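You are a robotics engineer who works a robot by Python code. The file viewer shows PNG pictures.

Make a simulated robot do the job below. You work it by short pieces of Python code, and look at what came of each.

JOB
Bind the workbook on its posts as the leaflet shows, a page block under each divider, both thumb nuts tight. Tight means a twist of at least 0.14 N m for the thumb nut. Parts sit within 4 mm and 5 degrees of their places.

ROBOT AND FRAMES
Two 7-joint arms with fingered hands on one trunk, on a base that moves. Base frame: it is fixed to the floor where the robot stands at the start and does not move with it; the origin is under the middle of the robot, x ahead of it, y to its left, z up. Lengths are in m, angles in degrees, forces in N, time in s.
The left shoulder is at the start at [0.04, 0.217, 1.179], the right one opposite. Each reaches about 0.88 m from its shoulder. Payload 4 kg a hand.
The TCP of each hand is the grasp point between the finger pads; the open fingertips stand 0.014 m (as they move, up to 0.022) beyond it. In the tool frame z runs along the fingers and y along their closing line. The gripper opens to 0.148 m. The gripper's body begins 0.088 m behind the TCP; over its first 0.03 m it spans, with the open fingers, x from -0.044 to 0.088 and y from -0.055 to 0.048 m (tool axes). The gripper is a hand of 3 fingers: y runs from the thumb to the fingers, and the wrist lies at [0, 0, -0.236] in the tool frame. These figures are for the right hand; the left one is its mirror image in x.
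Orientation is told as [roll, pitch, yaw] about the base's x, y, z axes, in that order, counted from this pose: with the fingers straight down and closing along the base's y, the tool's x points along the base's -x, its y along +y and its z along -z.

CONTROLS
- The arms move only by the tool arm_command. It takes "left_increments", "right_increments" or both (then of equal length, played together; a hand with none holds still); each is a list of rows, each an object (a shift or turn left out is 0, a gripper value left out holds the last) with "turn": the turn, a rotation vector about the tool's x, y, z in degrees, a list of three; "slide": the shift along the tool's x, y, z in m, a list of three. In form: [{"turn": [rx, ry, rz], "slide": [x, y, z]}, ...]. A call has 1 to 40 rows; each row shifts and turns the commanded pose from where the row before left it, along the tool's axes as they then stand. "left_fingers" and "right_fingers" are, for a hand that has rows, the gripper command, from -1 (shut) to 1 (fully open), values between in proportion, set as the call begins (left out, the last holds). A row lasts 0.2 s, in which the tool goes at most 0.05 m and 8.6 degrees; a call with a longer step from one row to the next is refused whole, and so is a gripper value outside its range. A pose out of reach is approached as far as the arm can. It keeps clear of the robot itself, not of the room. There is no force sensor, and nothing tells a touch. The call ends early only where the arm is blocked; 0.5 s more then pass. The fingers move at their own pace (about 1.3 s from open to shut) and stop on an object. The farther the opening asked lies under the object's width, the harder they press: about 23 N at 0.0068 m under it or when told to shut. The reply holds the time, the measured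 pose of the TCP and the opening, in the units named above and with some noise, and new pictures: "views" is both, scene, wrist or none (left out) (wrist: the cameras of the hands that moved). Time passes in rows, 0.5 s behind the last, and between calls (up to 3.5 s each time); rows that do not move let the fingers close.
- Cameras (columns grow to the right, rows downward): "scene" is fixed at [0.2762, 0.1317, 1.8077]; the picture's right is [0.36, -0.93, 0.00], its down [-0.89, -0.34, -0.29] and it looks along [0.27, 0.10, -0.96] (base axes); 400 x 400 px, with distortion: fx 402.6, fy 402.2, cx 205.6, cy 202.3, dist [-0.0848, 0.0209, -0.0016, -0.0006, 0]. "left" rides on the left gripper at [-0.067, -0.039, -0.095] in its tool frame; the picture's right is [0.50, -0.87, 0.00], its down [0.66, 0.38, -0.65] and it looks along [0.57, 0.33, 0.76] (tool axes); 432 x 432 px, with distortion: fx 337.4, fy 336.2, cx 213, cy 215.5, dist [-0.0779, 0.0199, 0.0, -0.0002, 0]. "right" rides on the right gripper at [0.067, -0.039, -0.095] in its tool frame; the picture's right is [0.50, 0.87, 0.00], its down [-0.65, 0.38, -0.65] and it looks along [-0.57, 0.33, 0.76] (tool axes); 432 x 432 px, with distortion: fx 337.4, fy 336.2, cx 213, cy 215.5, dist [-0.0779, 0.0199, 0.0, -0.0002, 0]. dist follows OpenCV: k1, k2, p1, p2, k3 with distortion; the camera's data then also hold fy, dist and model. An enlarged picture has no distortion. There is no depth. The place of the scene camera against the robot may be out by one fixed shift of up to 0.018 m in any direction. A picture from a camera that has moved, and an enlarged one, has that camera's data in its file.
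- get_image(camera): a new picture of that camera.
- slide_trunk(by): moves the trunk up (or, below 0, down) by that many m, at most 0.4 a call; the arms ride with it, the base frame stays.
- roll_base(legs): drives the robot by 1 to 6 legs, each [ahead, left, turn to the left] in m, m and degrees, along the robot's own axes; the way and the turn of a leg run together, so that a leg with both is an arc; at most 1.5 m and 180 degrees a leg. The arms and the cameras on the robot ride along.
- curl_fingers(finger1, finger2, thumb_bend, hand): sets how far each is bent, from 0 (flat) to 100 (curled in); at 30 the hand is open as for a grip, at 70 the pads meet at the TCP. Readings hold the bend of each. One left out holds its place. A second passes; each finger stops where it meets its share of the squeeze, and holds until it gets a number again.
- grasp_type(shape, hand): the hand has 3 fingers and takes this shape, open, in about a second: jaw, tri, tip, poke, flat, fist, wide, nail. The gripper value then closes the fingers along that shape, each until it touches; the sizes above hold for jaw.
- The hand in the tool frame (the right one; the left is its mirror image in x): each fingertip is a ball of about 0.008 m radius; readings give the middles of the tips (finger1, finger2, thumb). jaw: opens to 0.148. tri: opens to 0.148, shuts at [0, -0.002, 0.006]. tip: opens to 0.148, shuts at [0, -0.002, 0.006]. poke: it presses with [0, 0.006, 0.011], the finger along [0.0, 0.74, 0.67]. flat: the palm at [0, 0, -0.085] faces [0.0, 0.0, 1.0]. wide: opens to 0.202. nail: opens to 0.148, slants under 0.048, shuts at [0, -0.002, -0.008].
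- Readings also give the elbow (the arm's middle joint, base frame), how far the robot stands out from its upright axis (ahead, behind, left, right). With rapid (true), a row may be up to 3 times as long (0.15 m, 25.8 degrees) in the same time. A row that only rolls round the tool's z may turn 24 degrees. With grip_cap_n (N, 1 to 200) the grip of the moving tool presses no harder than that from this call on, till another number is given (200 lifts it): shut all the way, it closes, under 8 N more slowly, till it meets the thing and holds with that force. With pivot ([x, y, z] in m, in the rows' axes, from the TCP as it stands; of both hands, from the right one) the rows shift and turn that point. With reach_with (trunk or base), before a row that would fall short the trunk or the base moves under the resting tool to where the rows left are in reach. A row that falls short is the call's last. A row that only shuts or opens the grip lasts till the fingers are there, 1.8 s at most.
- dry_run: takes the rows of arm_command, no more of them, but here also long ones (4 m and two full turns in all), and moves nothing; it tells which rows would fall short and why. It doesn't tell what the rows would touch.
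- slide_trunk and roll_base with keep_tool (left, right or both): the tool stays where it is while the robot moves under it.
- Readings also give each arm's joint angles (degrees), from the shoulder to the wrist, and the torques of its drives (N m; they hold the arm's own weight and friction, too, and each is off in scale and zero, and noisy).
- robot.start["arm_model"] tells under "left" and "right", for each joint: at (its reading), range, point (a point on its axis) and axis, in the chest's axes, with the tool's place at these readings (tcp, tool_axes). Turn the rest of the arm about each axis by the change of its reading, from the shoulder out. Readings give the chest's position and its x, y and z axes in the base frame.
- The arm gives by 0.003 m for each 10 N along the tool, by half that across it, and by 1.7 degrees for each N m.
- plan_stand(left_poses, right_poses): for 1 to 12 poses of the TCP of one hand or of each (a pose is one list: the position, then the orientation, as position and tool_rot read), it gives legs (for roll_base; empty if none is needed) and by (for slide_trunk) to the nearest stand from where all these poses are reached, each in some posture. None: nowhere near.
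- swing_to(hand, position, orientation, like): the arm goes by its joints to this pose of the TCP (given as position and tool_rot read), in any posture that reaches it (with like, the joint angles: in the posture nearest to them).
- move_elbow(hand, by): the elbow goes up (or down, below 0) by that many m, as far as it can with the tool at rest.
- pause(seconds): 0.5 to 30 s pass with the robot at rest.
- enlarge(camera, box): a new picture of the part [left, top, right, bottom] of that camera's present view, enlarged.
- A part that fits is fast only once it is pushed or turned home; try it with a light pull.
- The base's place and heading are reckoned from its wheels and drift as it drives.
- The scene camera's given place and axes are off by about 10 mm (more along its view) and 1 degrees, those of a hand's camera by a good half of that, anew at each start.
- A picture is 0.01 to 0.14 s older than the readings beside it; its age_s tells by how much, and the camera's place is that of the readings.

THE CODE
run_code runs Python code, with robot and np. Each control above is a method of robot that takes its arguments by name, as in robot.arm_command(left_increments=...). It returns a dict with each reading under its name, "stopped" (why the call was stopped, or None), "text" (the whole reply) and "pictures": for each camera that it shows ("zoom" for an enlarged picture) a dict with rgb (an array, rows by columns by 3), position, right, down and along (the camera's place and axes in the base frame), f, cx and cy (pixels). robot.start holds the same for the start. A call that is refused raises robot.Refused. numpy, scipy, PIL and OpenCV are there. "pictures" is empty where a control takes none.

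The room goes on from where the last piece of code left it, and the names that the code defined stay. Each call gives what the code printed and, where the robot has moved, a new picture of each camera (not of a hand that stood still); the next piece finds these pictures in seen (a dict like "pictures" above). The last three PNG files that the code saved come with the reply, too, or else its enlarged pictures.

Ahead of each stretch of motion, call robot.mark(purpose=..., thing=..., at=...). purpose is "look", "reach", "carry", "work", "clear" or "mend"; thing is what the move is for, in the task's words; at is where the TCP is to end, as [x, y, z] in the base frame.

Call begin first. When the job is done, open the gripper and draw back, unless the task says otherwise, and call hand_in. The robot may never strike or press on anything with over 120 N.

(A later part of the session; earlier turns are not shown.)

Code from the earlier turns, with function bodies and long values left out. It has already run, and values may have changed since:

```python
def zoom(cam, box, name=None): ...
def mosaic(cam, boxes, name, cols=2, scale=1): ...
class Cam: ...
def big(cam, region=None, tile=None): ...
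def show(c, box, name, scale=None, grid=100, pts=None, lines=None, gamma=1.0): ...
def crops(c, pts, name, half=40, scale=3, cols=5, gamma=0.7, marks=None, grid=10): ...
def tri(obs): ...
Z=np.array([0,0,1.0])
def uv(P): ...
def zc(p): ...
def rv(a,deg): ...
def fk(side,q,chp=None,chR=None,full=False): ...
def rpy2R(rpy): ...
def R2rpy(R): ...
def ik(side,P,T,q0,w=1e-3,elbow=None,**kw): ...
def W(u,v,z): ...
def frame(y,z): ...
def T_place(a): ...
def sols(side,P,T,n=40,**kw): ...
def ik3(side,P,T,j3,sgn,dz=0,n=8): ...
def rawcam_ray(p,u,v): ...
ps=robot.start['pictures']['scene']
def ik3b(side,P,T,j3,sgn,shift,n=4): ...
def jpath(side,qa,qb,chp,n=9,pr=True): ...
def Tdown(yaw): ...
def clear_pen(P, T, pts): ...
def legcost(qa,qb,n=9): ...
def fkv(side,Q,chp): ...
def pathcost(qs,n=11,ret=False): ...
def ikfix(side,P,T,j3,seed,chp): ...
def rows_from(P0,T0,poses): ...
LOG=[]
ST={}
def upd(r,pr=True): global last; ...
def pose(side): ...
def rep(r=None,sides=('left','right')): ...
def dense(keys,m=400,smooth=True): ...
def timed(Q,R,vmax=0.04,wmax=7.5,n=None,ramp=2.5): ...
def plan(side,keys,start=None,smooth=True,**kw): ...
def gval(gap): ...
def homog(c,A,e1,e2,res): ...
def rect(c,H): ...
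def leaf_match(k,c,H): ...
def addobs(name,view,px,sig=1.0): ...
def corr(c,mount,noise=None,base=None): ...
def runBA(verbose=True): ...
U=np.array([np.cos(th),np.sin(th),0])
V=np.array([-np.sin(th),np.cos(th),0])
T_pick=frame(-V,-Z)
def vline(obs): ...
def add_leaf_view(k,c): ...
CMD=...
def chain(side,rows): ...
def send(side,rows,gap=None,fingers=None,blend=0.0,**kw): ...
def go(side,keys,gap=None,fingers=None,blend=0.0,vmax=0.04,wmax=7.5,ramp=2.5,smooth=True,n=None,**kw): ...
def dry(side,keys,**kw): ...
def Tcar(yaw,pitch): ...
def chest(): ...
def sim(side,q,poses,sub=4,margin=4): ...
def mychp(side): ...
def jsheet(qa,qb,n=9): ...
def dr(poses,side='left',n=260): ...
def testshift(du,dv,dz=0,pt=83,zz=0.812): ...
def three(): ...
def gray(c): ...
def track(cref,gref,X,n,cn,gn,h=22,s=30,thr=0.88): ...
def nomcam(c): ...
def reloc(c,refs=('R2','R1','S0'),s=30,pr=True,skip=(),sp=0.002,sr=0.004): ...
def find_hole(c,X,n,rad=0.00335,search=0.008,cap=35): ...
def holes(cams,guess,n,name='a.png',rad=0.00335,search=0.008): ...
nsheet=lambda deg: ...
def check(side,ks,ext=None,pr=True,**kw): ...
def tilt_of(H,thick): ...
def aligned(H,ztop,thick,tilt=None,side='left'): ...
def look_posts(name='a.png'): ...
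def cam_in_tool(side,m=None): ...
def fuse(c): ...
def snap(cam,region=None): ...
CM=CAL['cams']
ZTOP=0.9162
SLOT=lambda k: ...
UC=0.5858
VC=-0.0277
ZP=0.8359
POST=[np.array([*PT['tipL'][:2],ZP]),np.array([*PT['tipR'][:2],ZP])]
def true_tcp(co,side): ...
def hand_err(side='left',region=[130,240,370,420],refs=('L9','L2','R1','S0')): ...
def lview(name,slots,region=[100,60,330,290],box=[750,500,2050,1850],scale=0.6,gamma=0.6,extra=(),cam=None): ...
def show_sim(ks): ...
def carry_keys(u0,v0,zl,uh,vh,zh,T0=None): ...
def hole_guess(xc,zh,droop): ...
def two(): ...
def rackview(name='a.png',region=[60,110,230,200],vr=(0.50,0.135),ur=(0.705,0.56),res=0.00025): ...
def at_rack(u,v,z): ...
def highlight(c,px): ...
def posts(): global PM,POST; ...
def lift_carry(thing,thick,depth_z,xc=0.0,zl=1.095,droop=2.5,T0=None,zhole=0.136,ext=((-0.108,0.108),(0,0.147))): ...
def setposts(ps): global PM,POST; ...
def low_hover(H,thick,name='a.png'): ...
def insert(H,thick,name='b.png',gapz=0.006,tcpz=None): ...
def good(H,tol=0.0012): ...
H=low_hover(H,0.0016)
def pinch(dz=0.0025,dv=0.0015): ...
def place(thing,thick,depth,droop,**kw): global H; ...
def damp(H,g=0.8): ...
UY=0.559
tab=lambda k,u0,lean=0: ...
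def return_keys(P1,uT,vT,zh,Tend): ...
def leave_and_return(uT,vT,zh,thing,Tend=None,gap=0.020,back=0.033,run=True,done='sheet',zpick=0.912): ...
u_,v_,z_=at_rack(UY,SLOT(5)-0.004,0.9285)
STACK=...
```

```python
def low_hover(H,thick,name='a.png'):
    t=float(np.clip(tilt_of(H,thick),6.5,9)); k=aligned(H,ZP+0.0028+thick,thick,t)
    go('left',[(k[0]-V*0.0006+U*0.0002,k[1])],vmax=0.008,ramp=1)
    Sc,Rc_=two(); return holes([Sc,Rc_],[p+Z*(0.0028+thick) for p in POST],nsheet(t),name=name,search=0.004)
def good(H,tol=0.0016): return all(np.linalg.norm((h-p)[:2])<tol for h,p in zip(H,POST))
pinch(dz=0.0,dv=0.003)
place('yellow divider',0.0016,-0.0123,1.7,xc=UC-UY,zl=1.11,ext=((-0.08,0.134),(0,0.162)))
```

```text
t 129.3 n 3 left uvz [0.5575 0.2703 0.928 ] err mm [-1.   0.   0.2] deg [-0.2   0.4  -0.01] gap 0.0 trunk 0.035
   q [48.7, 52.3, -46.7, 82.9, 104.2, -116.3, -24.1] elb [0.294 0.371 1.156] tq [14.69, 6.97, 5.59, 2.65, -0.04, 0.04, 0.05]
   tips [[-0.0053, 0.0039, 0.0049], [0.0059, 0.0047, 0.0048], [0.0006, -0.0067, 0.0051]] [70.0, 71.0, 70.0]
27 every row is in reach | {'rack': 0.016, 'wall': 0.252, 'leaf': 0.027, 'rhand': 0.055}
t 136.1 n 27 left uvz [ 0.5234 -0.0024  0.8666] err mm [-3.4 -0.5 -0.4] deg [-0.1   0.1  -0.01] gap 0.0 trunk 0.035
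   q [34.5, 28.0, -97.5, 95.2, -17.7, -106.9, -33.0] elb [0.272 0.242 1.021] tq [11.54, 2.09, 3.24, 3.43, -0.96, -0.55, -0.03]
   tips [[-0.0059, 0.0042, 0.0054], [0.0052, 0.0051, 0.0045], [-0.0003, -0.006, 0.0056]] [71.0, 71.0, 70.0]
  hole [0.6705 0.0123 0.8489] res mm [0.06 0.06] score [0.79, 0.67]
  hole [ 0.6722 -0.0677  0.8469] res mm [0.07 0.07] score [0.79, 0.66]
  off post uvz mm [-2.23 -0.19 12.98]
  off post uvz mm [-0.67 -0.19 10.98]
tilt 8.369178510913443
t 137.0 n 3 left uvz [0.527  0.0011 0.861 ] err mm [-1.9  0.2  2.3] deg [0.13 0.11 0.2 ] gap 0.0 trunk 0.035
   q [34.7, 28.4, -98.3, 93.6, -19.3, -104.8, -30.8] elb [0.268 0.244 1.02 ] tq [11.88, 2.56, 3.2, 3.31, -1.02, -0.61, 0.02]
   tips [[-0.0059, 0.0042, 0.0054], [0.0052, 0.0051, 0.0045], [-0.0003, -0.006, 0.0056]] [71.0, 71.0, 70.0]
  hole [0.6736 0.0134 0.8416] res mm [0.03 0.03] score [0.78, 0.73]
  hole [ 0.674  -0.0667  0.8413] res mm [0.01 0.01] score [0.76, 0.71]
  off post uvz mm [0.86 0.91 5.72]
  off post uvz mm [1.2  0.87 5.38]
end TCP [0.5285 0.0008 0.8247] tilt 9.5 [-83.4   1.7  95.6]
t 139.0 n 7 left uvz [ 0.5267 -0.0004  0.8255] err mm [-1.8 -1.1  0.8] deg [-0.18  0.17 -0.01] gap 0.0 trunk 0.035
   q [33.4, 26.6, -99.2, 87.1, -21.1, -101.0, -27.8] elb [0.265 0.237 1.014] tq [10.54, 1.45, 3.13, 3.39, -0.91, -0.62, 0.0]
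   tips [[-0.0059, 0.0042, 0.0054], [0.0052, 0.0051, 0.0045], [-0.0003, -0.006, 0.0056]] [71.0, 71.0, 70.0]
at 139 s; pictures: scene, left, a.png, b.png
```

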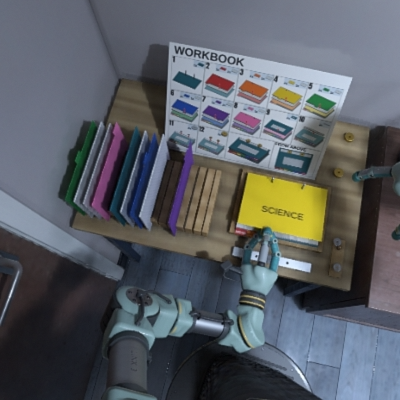

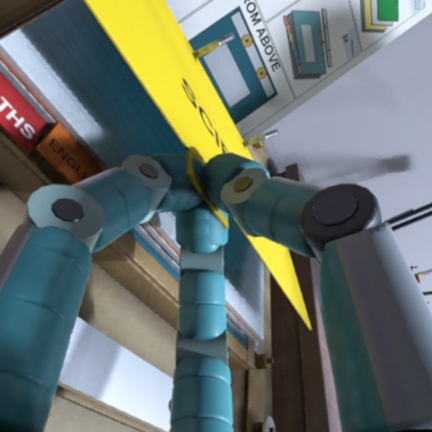

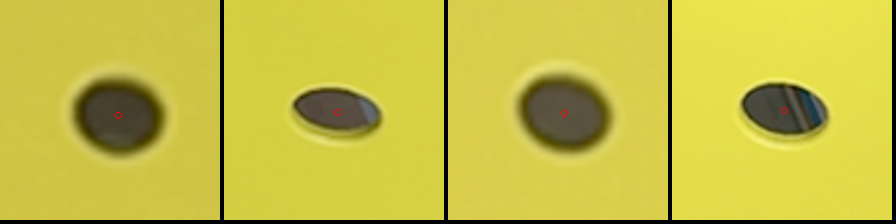

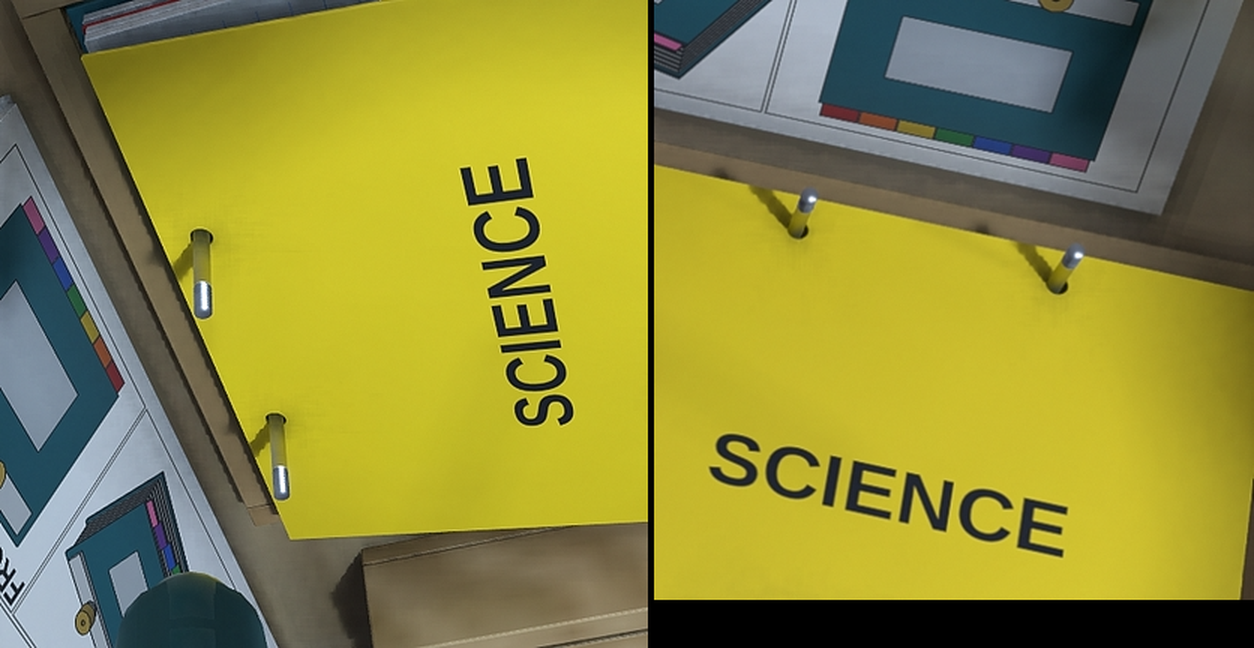

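```python
rackview()
u_,v_,z_=at_rack(0.584,SLOT(6)-0.007,0.916)
leave_and_return(u_,v_,z_,'page block',done='yellow divider',run=False)
```

```text
32 every row is in reach
   elbow max v 0.363 min column dist 0.426 end q [  50.   48.  -44.   72.  100. -115.  -33.]
at 139 s; pictures: scene, a.png
```

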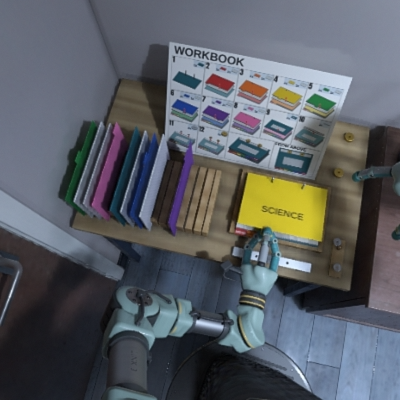

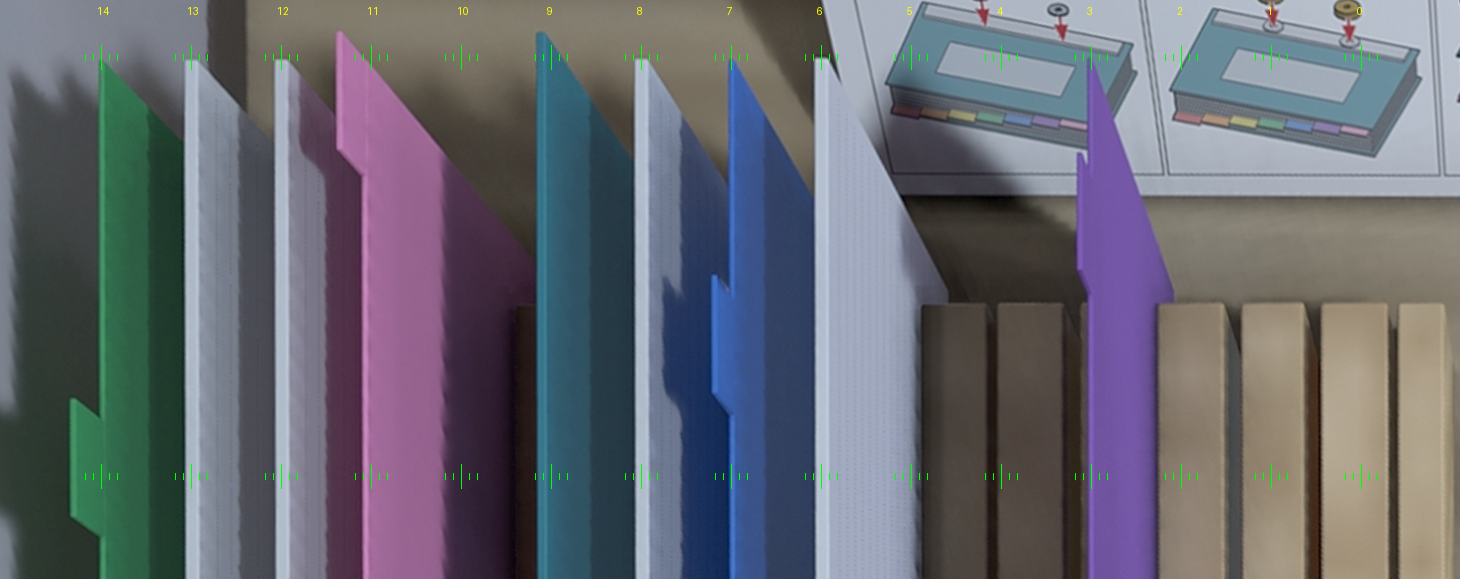

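```python
if leave_and_return(u_,v_,z_,'page block',done='yellow divider'):
    STACK+=0.0016
    setposts(posts())
    l_=lview('a.png',[6,7]); look_posts('b.png')
```

```text
32 every row is in reach
   elbow max v 0.363 min column dist 0.426 end q [  50.   48.  -44.   72.  100. -115.  -33.]
t 140.6 n 5 left uvz [0.4944 0.0019 0.8305] err mm [-1.3  0.3  2. ] deg [-0.08 -0.03 -0.2 ] gap 0.0198 trunk 0.035
   q [30.9, 27.7, -99.8, 91.8, -20.9, -106.3, -27.5] elb [0.252 0.242 1.008] tq [9.58, 1.84, 3.53, 3.83, -0.9, -0.7, -0.03]
   tips [[-0.0149, 0.0091, 0.006], [0.0149, 0.0092, 0.006], [0.0003, -0.0179, 0.0054]] [65.0, 65.0, 65.0]
t 147.2 n 27 left uvz [0.5814 0.2851 0.9167] err mm [-2.1 -1.7  1.4] deg [ 0.3  -0.   -0.21] gap 0.0195 trunk 0.035
   q [49.7, 48.5, -44.7, 73.0, 99.8, -115.1, -31.7] elb [0.307 0.354 1.153] tq [15.41, 7.34, 5.01, 2.77, 0.03, -0.11, 0.04]
   tips [[-0.0162, 0.0083, 0.006], [0.0149, 0.0092, 0.006], [0.0003, -0.0179, 0.0054]] [65.0, 65.0, 65.0]
post shift mm [-0.6   0.19  0.  ] 255.0
post shift mm [-0.6   0.18  0.  ] 255.0
at 147 s; pictures: scene, left, a.png, b.png
```

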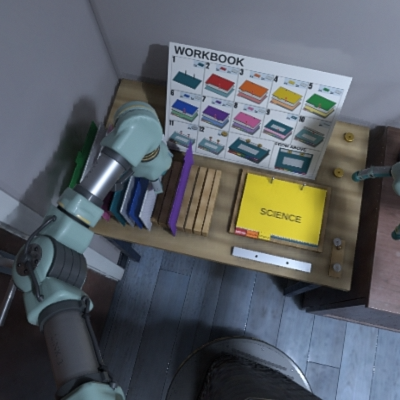

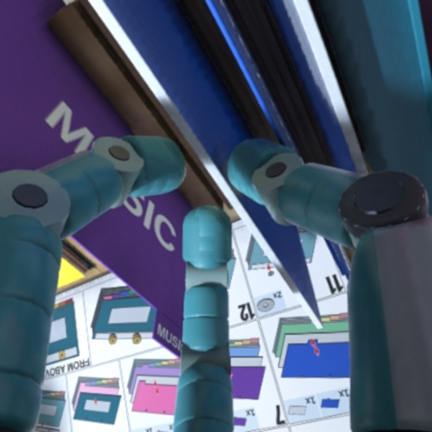

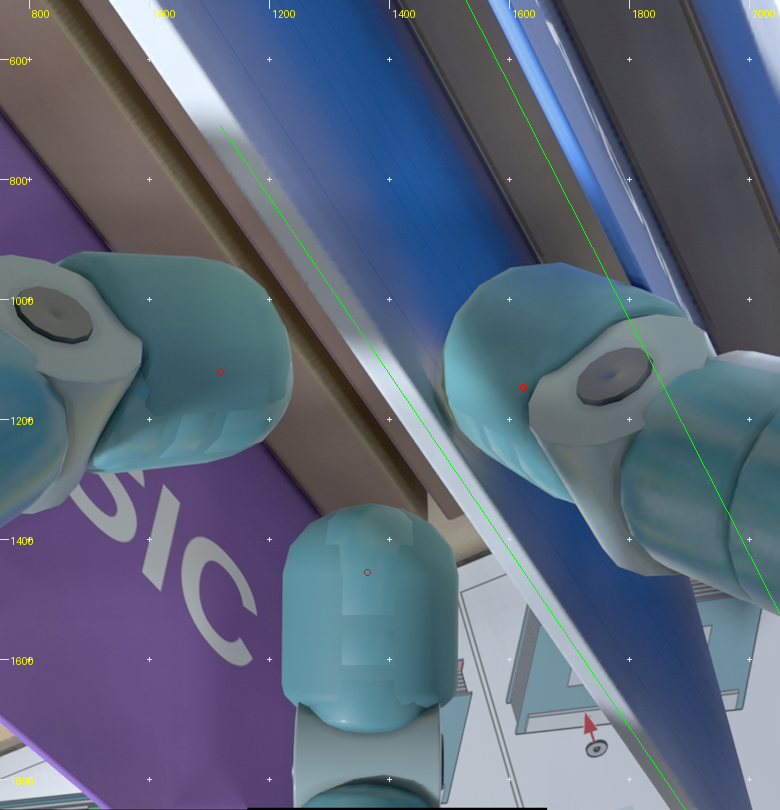

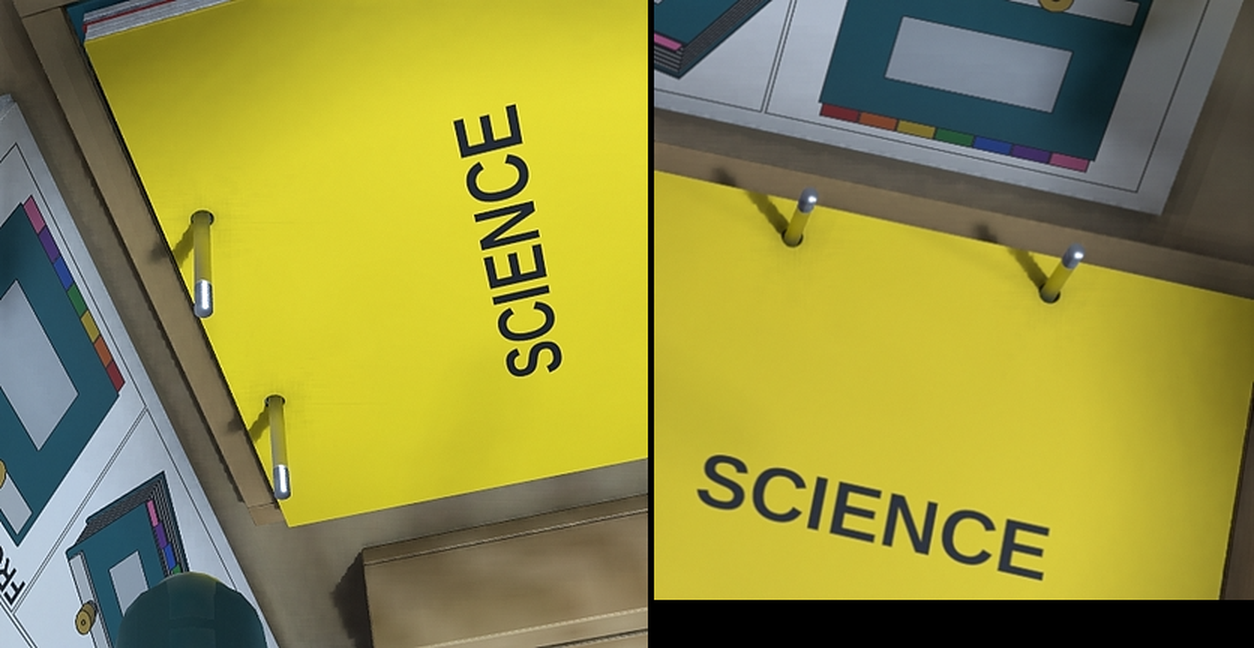

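```python
pinch(dz=0.003,dv=0.0045)
place('page block',0.0036,0.003,2.8,xc=UC-0.583)
```

```text
t 148.3 n 3 left uvz [0.5819 0.2911 0.9128] err mm [-1.6 -0.2  0.5] deg [ 0.3   0.1  -0.21] gap 0.0041 trunk 0.035
   q [49.4, 48.6, -44.4, 72.1, 99.3, -114.4, -33.1] elb [0.304 0.355 1.152] tq [15.93, 7.06, 4.83, 2.89, -0.08, -0.02, -0.02]
   tips [[-0.0061, 0.0036, 0.0058], [0.0083, 0.0053, 0.0053], [0.0006, -0.0114, 0.0053]] [70.0, 69.0, 68.0]
27 every row is in reach | {'rack': 0.016, 'wall': 0.229, 'leaf': 0.027, 'rhand': 0.057}
t 155.0 n 27 left uvz [ 0.5417 -0.0251  0.87  ] err mm [-0.6  0.8  2.3] deg [ 0.    0.1  -0.01] gap 0.0028 trunk 0.035
   q [38.5, 24.2, -100.6, 91.5, -13.1, -108.2, -31.0] elb [0.292 0.218 1.028] tq [12.9, 1.28, 3.46, 3.63, -1.2, -0.73, 0.0]
   tips [[-0.0053, 0.0041, 0.0052], [0.0054, 0.0044, 0.0039], [0.0, -0.0083, 0.0053]] [71.0, 71.0, 69.0]
  hole [0.6734 0.0145 0.8548] res mm [0. 0.] score [0.91, 0.81]
  hole [ 0.6748 -0.0655  0.8535] res mm [0.02 0.02] score [0.92, 0.83]
  off post uvz mm [ 0.7   2.04 18.93]
  off post uvz mm [ 2.    2.01 17.65]
tilt 7.471182555929878
t 155.9 n 3 left uvz [ 0.5419 -0.0255  0.8571] err mm [0.7 0.7 1.3] deg [0.02 0.11 0.12] gap 0.0028 trunk 0.035
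   q [38.1, 23.8, -101.5, 89.2, -14.7, -106.4, -29.0] elb [0.289 0.217 1.025] tq [12.18, 1.57, 3.57, 3.34, -1.15, -0.7, 0.0]
   tips [[-0.0053, 0.0041, 0.0052], [0.0054, 0.0044, 0.0039], [0.0, -0.0083, 0.0053]] [71.0, 71.0, 69.0]
  hole [0.6732 0.0116 0.843 ] res mm [0.02 0.02] score [0.91, 0.83]
  hole [ 0.6734 -0.0686  0.8429] res mm [0.01 0.01] score [0.91, 0.84]
  off post uvz mm [ 0.47 -0.92  7.05]
  off post uvz mm [ 0.57 -1.01  7.  ]
end TCP [ 0.5416 -0.025   0.8263] tilt 10.0 [-82.2   1.   96. ]
t 158.0 n 8 left uvz [ 0.5421 -0.0266  0.8265] err mm [ 0.6 -1.6  0.2] deg [0.31 0.4  0.13] gap 0.0028 trunk 0.035
   q [37.9, 22.4, -103.2, 84.6, -13.5, -103.4, -27.2] elb [0.287 0.21  1.022] tq [12.6, 0.28, 3.37, 3.25, -0.88, -0.74, -0.09]
   tips [[-0.0053, 0.0041, 0.0052], [0.0054, 0.0044, 0.0039], [0.0, -0.0083, 0.0053]] [71.0, 71.0, 69.0]
at 158 s; pictures: scene, left, a.png, b.png
```

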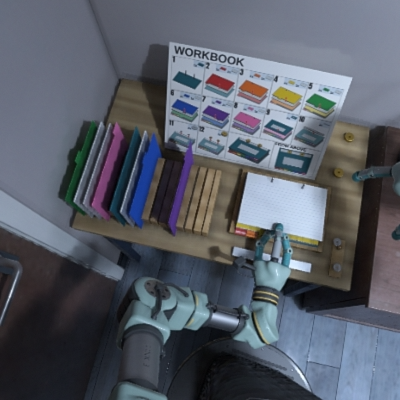

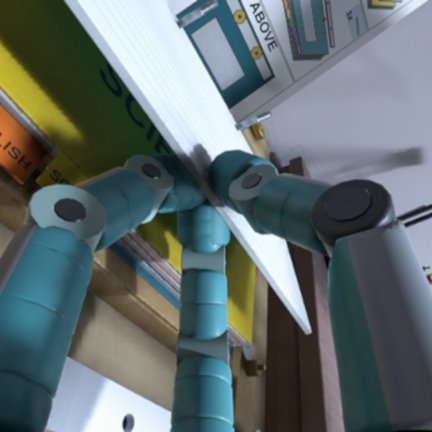

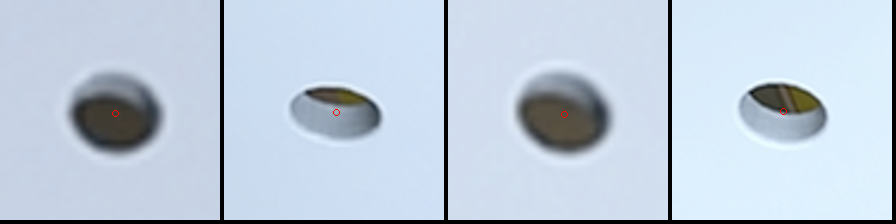

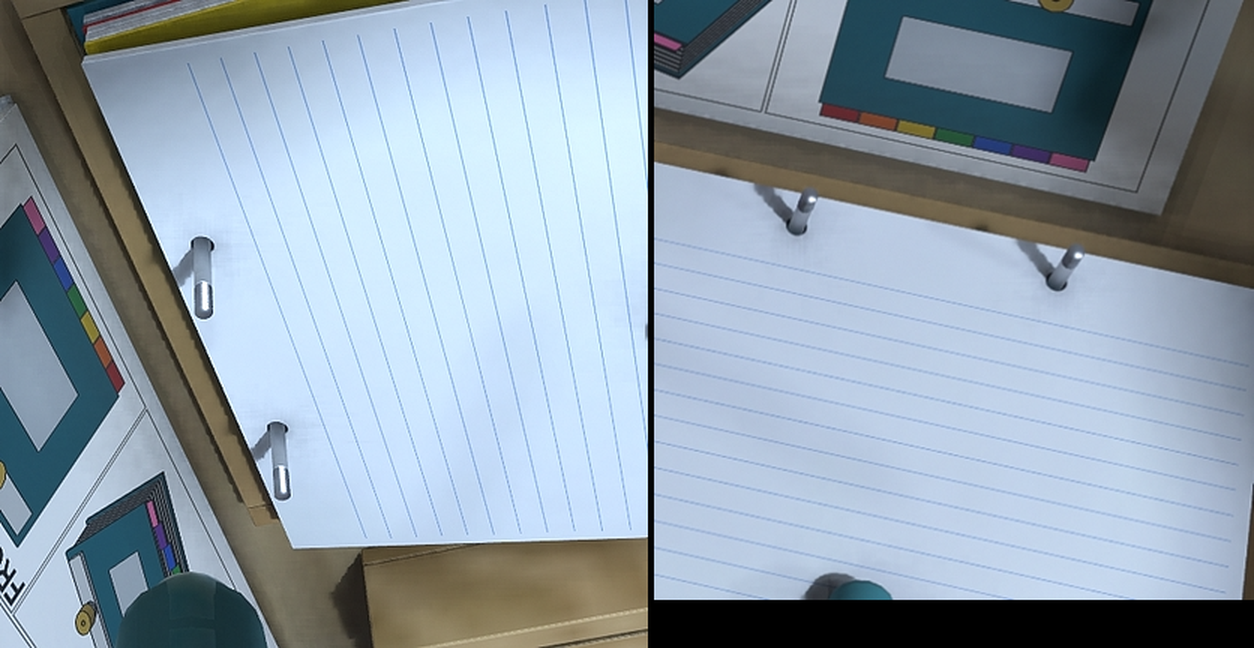

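```python
ENV=[((0,-0.052,-0.038),0.012),((0,-0.031,-0.012),0.011),((-0.0675,-0.039,-0.1),0.021),((0,-0.035,-0.095),0.02),((0,0,-0.236),0.06),((-0.045,0.026,-0.038),0.016),((0.045,0.026,-0.038),0.016)]
def wall_clear(poses): return min(0.527-(uv(P+T@np.array(p))[1]+r_) for P,T in poses for p,r_ in ENV)
TG=Tcar(0,10)
ball=W(UC,SLOT(14)+0.0098,0.927)
PG=ball-TG@np.array([0,-0.018,0.006]); print('TCP',uv(PG),'wall',wall_clear([(PG,TG)]))
print('corner',vline([('S0',(780,430)),('S0',(860,618)),('R1',(2405,2030)),('R1',(2600,2500)),('L1',(1238,1860)),('L1',(1160,2700))]))
u_,v_,z_=at_rack(*uv(PG)); vG=v_-0.003
P,T=CMD['left']; P1=P-0.033*T[:,2]
print(wall_clear(plan('left',return_keys(P1,u_,vG,0.957,TG),start=(P1,T),ramp=2)[1]))
leave_and_return(u_,vG,0.957,'green divider',Tend=TG,done='page block',run=False,zpick=0.927)
```

```text
TCP [0.5858 0.4657 0.9298] wall 0.0046570562149299555
corner (array([0.9279, 0.5269, 0.    ]), array([-0.0019,  0.0018, -0.0006,  0.0006, -0.0003,  0.0003]))
0.00855705621492997
27 every row is in reach
   elbow max v 0.389 min column dist 0.42 end q [  56.   53.  -40.   52.   89. -114.  -57.]
at 158 s; pictures: scene
```

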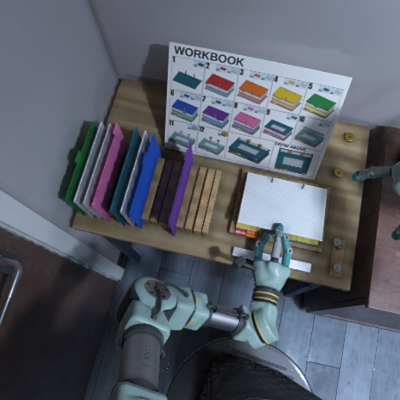

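```python
TG=Tcar(0,13)
PG=ball-TG@np.array([0,-0.018,0.006]); print('TCP',uv(PG),'wall',wall_clear([(PG,TG)]))
u_,v_,z_=at_rack(*uv(PG)); vG=v_-0.005
if leave_and_return(u_,vG,0.957,'green divider',Tend=TG,done='page block',zpick=0.927):
    STACK+=0.0036
    r=upd(robot.curl_fingers(finger1=68.5,finger2=68.5,thumb_bend=65,hand='left'),False); print(ST['left_fingertips'],ST['left_bend'],ST['left_finger_gap'])
    setposts(posts())
    l_=lview('a.png',[13,14],extra=[tab(14,0.571)]); look_posts('b.png')
    s_=snap('scene',[30,100,130,200]); show(s_,[400,800,1000,1400],'c.png',scale=1.5,gamma=0.7)
```

```text
TCP [0.5858 0.4656 0.9288] wall 0.007269264188432101
27 every row is in reach
   elbow max v 0.389 min column dist 0.42 end q [  55.   53.  -41.   55.   87. -114.  -54.]
t 159.4 n 5 left uvz [ 0.5082 -0.0247  0.8319] err mm [-0.7 -0.3  1.1] deg [0.31 0.4  0.13] gap 0.0216 trunk 0.035
   q [34.5, 23.8, -102.0, 90.1, -14.4, -108.1, -28.3] elb [0.268 0.223 1.013] tq [10.5, 1.34, 3.42, 4.0, -0.88, -0.73, -0.03]
   tips [[-0.016, 0.0082, 0.0051], [0.0151, 0.0094, 0.0056], [-0.0012, -0.0181, 0.0055]] [64.0, 65.0, 64.0]
t 165.3 n 22 left uvz [0.5851 0.4593 0.9578] err mm [-0.2 -0.5  0.8] deg [-0.2   0.3   0.09] gap 0.0216 trunk 0.035
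   q [55.1, 53.8, -41.4, 56.3, 88.4, -115.4, -52.4] elb [0.302 0.38  1.184] tq [15.08, 8.43, 4.44, 2.71, -0.17, -0.21, 0.05]
   tips [[-0.0142, 0.0088, 0.0064], [0.0157, 0.0094, 0.0058], [-0.0012, -0.0181, 0.0055]] [65.0, 65.0, 64.0]
[[-0.0096, 0.0053, 0.0056], [0.0114, 0.0058, 0.006], [0.0002, -0.0179, 0.0061]] [68.0, 68.0, 64.0] 0.0105
post shift mm [-0.74  0.22  0.  ] 255.0
post shift mm [-0.75  0.22  0.  ] 255.0
at 166 s; pictures: scene, left, a.png, b.png, c.png
```

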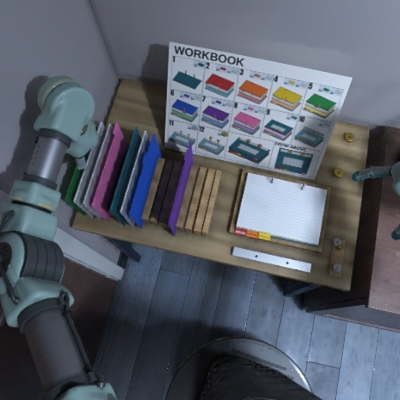

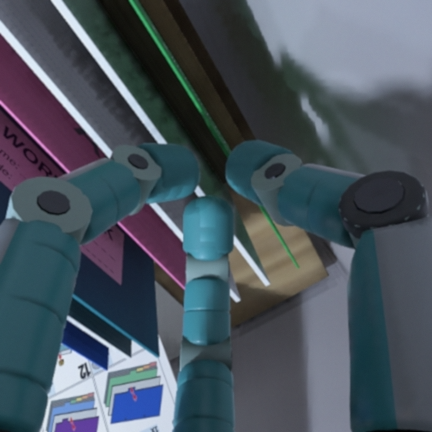

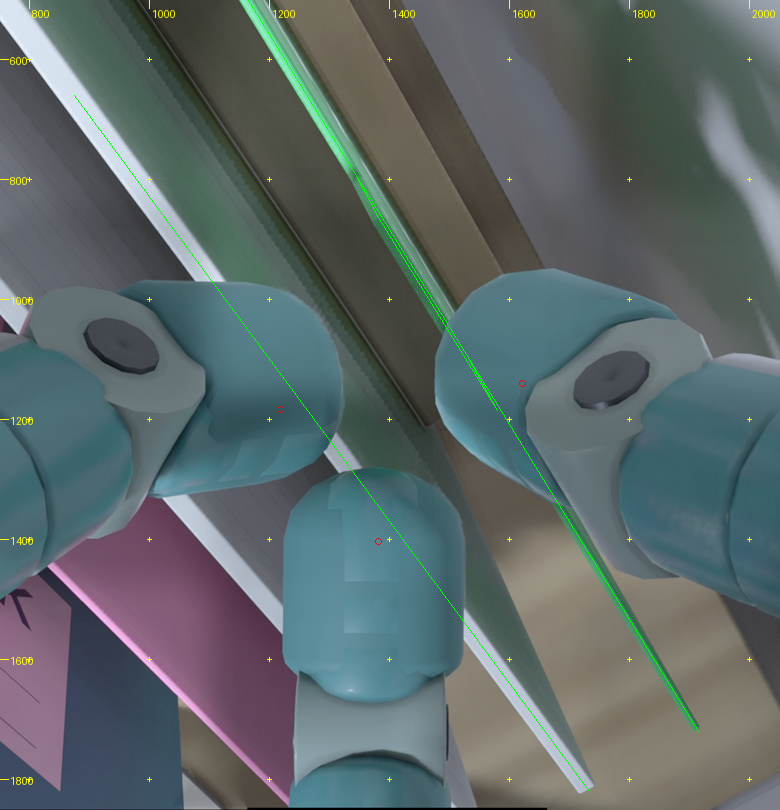

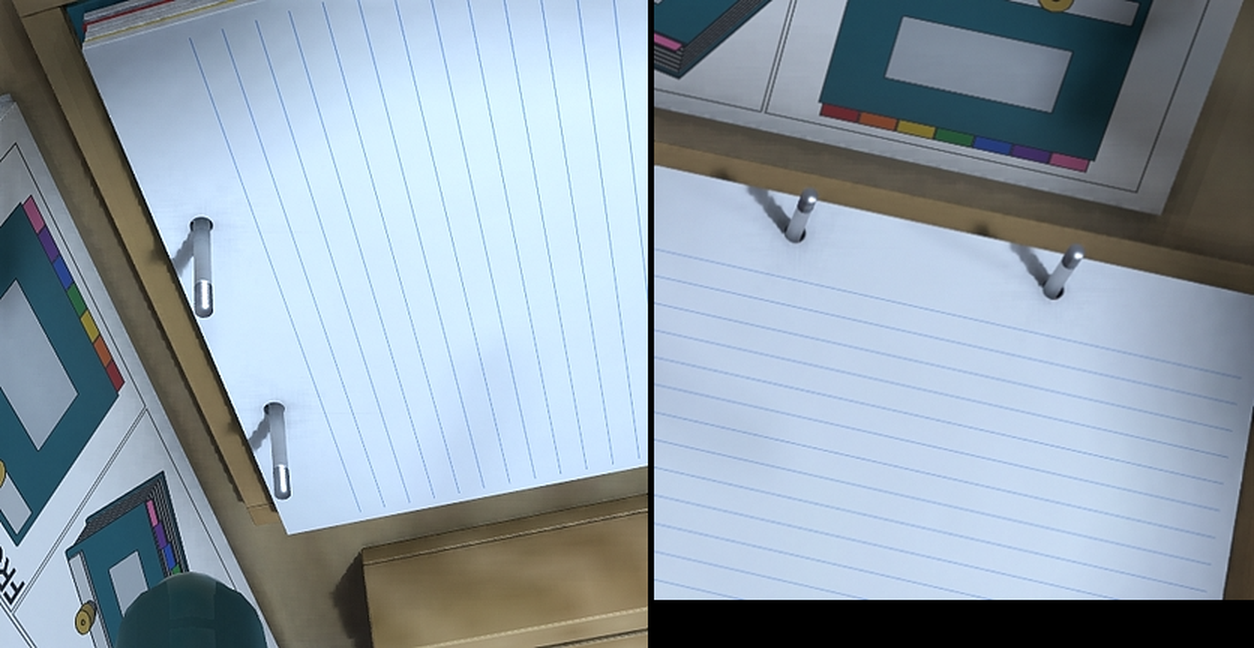

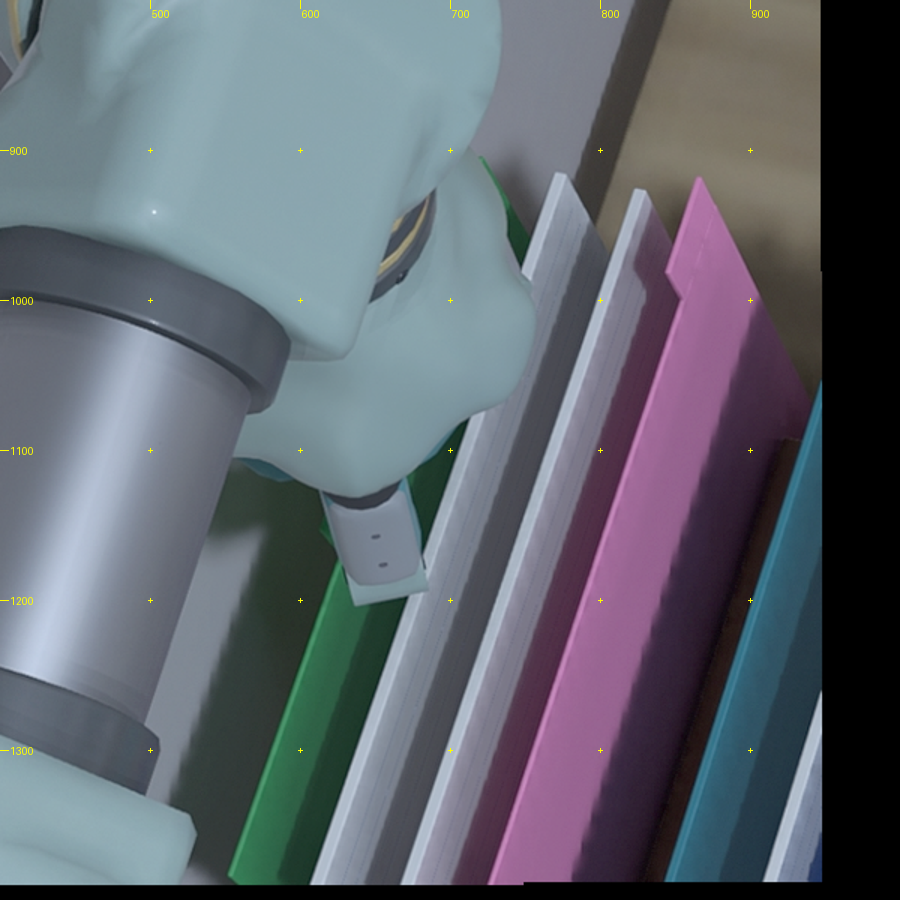

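```python
Pc=PG-W(0,0.0003,0.0008)
go('left',[(Pc+Z*0.018,TG),(Pc,TG)],vmax=0.007,ramp=1)
l_=lview('a.png',[13,14],extra=[tab(14,0.571)])
```

```text
t 167.8 n 6 left uvz [0.5838 0.4643 0.929 ] err mm [-2. -1.  1.] deg [-0.3   0.3   0.09] gap 0.0105 trunk 0.035
   q [53.4, 52.3, -41.4, 52.1, 84.5, -109.3, -57.1] elb [0.303 0.373 1.177] tq [16.34, 7.75, 3.95, 2.39, -0.36, -0.05, -0.06]
   tips [[-0.0096, 0.0053, 0.0056], [0.0114, 0.0058, 0.006], [0.0002, -0.0179, 0.0061]] [68.0, 68.0, 64.0]
at 168 s; pictures: scene, left, a.png
```

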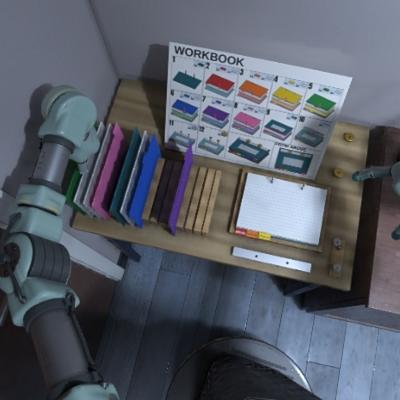

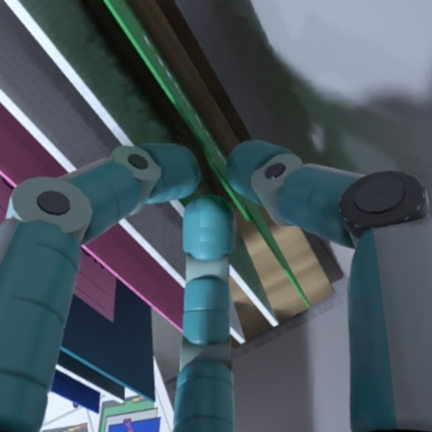

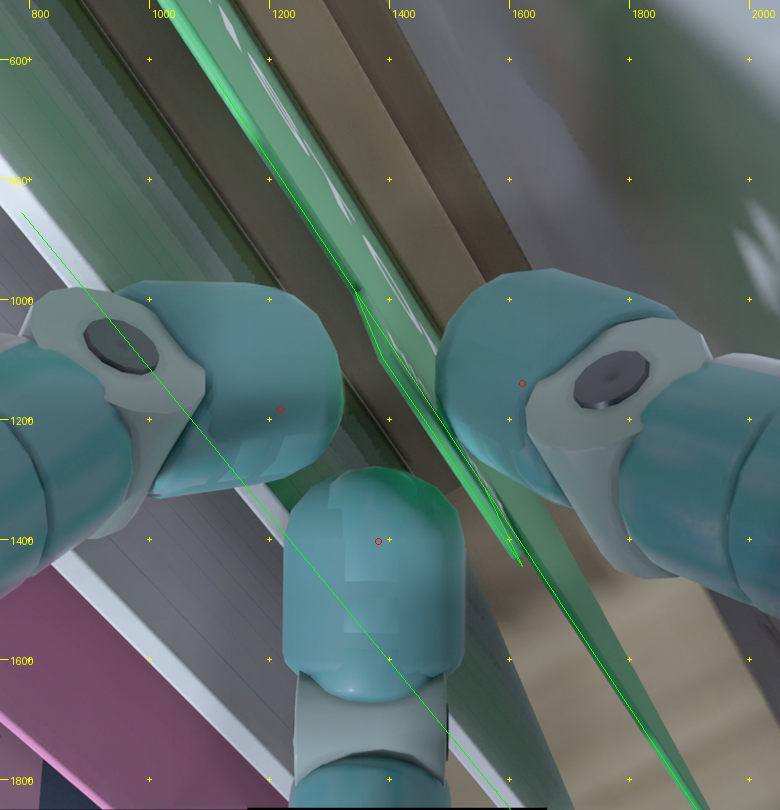

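```python
pinch(dz=0.002,dv=0.004)
_ck=carry_keys
def carry_keys(u0,v0,zl,uh,vh,zh,T0=None):
    z0=uv(CMD['left'][0])[2]; d=v0-0.02-vh
    return [(W(u0,v0,z0+0.024),T0),(W(u0,v0-0.013,z0+0.05),T0),(W(u0,v0-0.018,zl-0.04),T0),(W(u0,v0-0.028,zl),T0),
            (W(0.585,v0-0.02-0.45*(d-0.05),zl+0.002),Tcar(42,10)),(W(0.565,vh+0.05,zl-0.02),Tcar(80,32)),
            (W(uh,vh+0.012,zh+0.08),Tcar(90,70)),(W(uh,vh,zh),Tcar(90,85))]
u0,v0,z0=uv(CMD['left'][0]); ks=carry_keys(u0,v0,1.112,0.53,VC,0.868,TG)
print('hand-wall',wall_clear(plan('left',ks,start=CMD['left'])[1])); show_sim(ks)
place('green divider',0.0016,-0.0115,1.7,xc=0.001,zl=1.112,T0=TG,ext=((-0.106,0.106),(0,0.162)))
carry_keys=_ck
```

```text
t 169.1 n 3 left uvz [0.5849 0.4682 0.9282] err mm [-0.9 -1.1  2.2] deg [-0.5   0.3   0.19] gap 0.0014 trunk 0.035
   q [53.6, 52.1, -41.3, 50.7, 84.2, -108.4, -58.7] elb [0.306 0.371 1.177] tq [16.23, 9.4, 4.3, 2.11, -0.76, -0.27, -0.04]
   tips [[-0.005, 0.003, 0.0062], [0.0047, 0.0035, 0.0059], [-0.0002, -0.0101, 0.0058]] [71.0, 71.0, 68.0]
hand-wall 0.003569264188432064
     [  62   56  -42   62   98 -130  -43] [0.31 0.39 1.21] col 0.578
     [  71   58  -47   74  118 -147  -34] [0.32 0.39 1.25] col 0.584
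     [  72   52  -51   92  127 -149  -36] [0.34 0.36 1.24] col 0.576
     [  70   38  -57  111  118 -150  -31] [0.38 0.29 1.21] col 0.551
     [  53   27  -55  126   86 -154  -41] [0.36 0.24 1.11] col 0.495
     [  42   31  -91  116    7 -114  -47] [0.31 0.26 1.05] col 0.472
     [  37   24  -99   93  -14 -109  -32] [0.29 0.22 1.02] col 0.43
27 every row is in reach | {'rack': -0.156, 'wall': 0.021, 'leaf': 0.068, 'rhand': 0.057}
t 175.8 n 27 left uvz [ 0.5294 -0.0275  0.8681] err mm [2.  0.2 1.2] deg [0.1  0.2  0.09] gap 0.002 trunk 0.035
   q [41.4, 23.2, -107.2, 93.1, -6.5, -115.9, -24.7] elb [0.299 0.212 1.036] tq [12.71, 1.4, 3.63, 3.67, -0.96, -0.72, -0.12]
   tips [[-0.0051, 0.0019, 0.005], [0.0055, 0.0006, 0.0048], [0.0002, -0.0093, 0.0053]] [71.0, 71.0, 68.0]
  hole [0.6757 0.0112 0.8578] res mm [0.08 0.08] score [0.79, 0.62]
  hole [ 0.6755 -0.0689  0.8576] res mm [0.06 0.06] score [0.78, 0.66]
  off post uvz mm [ 3.09 -1.32 21.93]
  off post uvz mm [ 2.81 -1.34 21.72]
tilt 4.615026712221476
t 177.0 n 3 left uvz [ 0.5246 -0.0273  0.8555] err mm [-0.3  0.2  1.2] deg [0.04 0.32 0.18] gap 0.002 trunk 0.035
   q [40.7, 22.8, -106.9, 92.4, -5.5, -114.7, -25.0] elb [0.298 0.21  1.029] tq [12.77, 1.2, 3.57, 3.31, -0.84, -0.6, -0.09]
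   tips [[-0.0051, 0.0019, 0.005], [0.0055, 0.0006, 0.0048], [0.0002, -0.0093, 0.0053]] [71.0, 71.0, 68.0]
  hole [0.6718 0.0113 0.8406] res mm [0.03 0.03] score [0.77, 0.6]
  hole [ 0.6722 -0.0688  0.8406] res mm [0.03 0.03] score [0.76, 0.61]
  off post uvz mm [-0.79 -1.23  4.75]
  off post uvz mm [-0.5  -1.28  4.67]
end TCP [ 0.5265 -0.0257  0.8302] tilt 9.5 [-80.    0.2  96.9]
t 178.7 n 6 left uvz [ 0.5267 -0.0255  0.8306] err mm [0.2 0.1 0.4] deg [ 0.01  0.23 -0.03] gap 0.002 trunk 0.035
   q [40.6, 22.2, -107.8, 89.3, -5.1, -110.5, -24.7] elb [0.3   0.208 1.031] tq [12.91, 0.77, 3.86, 3.57, -0.85, -0.64, -0.03]
   tips [[-0.0051, 0.0019, 0.005], [0.0055, 0.0006, 0.0048], [0.0002, -0.0093, 0.0053]] [71.0, 71.0, 68.0]
at 179 s; pictures: scene, left, a.png, b.png
```

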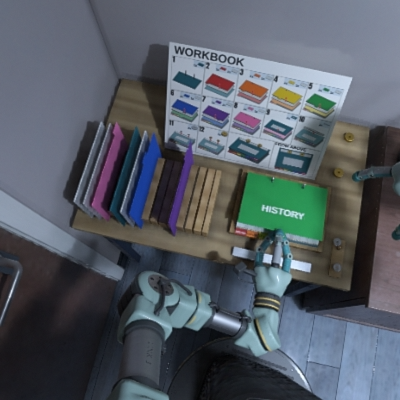

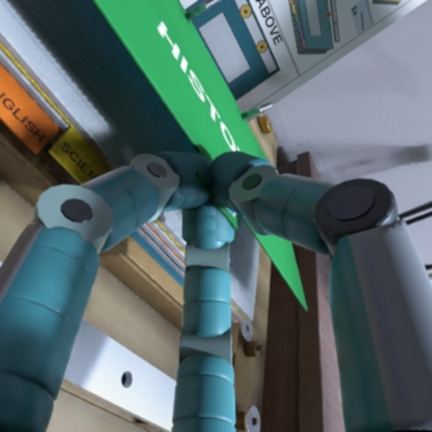

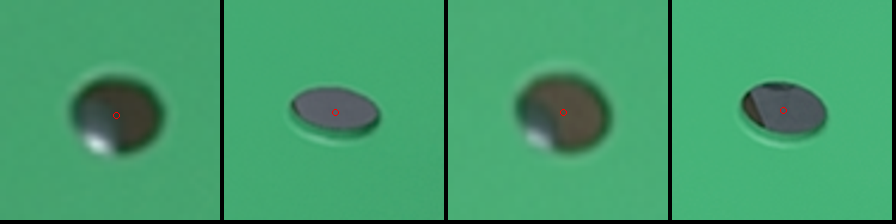

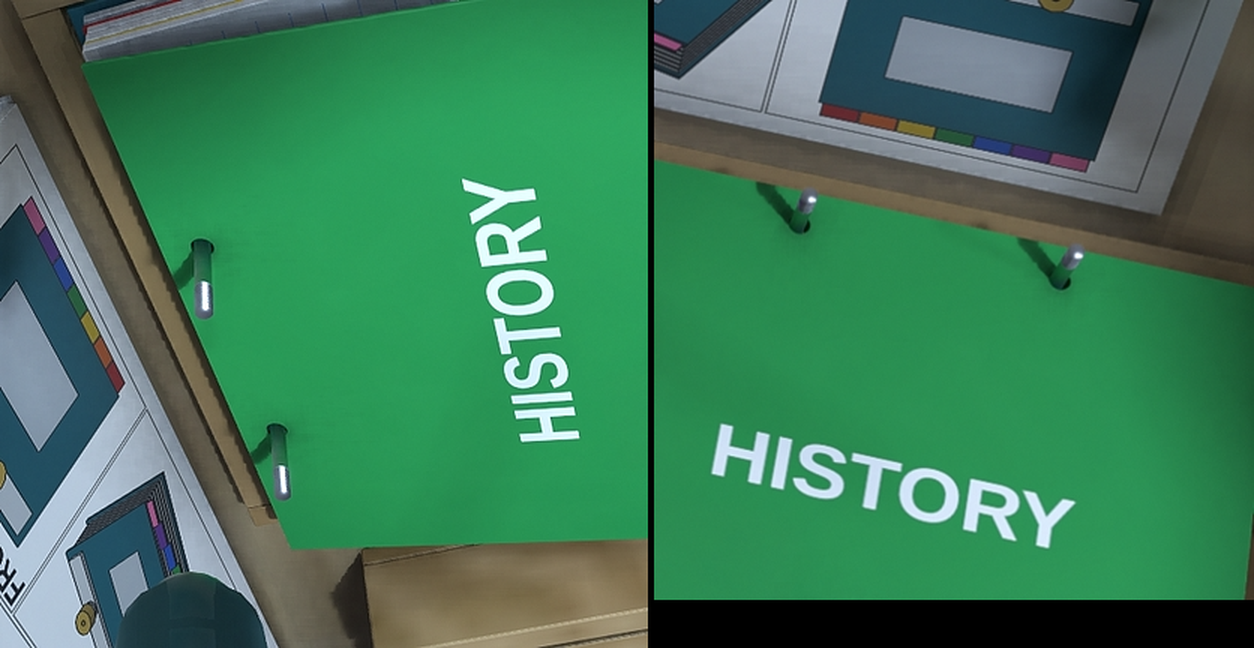

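```python
rackview()
# wrist housing extent, from the scene picture taken over the green tab
Lg=[L for L in LOG if abs(L['t']-166.3)<0.8][-1]; Pw=np.array(Lg['left_position'])-0.236*rpy2R(Lg['left_tool_rot'])[:,2]; print(uv(Pw),CM['S0'].proj(Pw))
for px in [(38,105),(50,85),(70,83),(95,100)]:
    d=rawcam_ray(ps,*px); d=CM['S0'].R@(np.stack([ps['right'],ps['down'],ps['along']])@d); o=CM['S0'].pos
    X=o+d*((Pw-o)@d); print(px,np.round(uv(X-Pw),3),round(float(np.linalg.norm(X-Pw)),3))
def leave_and_return(uT,vT,zh,thing,Tend=None,gap=0.020,back=0.031,run=True,done='sheet',zpick=0.912,yaw=0,dp=0):
    Tend=T_pick if Tend is None else Tend
    P,T=CMD['left']; fr=np.cumsum([0.03,0.19,0.28,0.3,0.2])
    p1=[(P-back*f*T[:,2],rv(Z,-yaw*f)@rv(V,dp*f)@T) for f in fr]; r1=rows_from(P,T,p1); P1,T1=p1[-1]
    r2,poses=plan('left',return_keys(P1,uT,vT,zh,Tend),start=(P1,T1),ramp=2)
    if zh<0.955:
        r3,p3=plan('left',[(W(uT,vT,zh),Tend)],start=poses[-1],vmax=0.008,ramp=0.5); r2+=r3; poses+=p3
    extra=rows_from(*poses[-1],[(W(uT,vT,zpick),Tend),(W(uT,vT,1.10),Tend)])
    t=robot.dry_run(left_increments=(r1+r2+extra)[:40])['text'].split('\n')[0]; print(len(r1+r2),t)
    o=sim('left',ST['left_joint angles'],p1+poses); E=np.array([e for _,e in o]); w=uv(P1-0.236*T1[:,2])
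    print('   elbow max v',E[:,1].max().round(3),'column: elbow',np.hypot(E[:,0]+0.003,E[:,1]+0.097).min().round(3),'wrist',np.hypot(w[0]+0.003,w[1]+0.097).round(3),w[2].round(3),'wall',round(wall_clear(poses),3),'end q',np.round(o[-1][0]))
    if run and 'every row' in t:
        robot.mark(purpose='clear',thing=done,at=P1.tolist())
        r=send('left',r1,gap=gap)
        if r['stopped']: return False
        robot.mark(purpose='reach',thing=thing,at=W(uT,vT,min(zh,0.93)).tolist())
        r=send('left',r2)
        return not r['stopped']
    return False
u_,v_,z_=at_rack(UC,SLOT(13)-0.002,0.916)
leave_and_return(u_,v_,z_,'page block',done='green divider',run=False,yaw=6,dp=3)
```

```text
[0.5863 0.407  1.1879] [564.1927 802.0318]
(38, 105) [-0.021  0.04   0.015] 0.048
(50, 85) [0.015 0.028 0.025] 0.04
(70, 83) [ 0.03  -0.     0.017] 0.035
(95, 100) [ 0.021 -0.041 -0.008] 0.047
32 every row is in reach
   elbow max v 0.397 column: elbow 0.431 wrist 0.287 0.889 wall 0.014 end q [  58.   52.  -47.   39.   97. -103.  -70.]
at 179 s; pictures: scene, a.png
```

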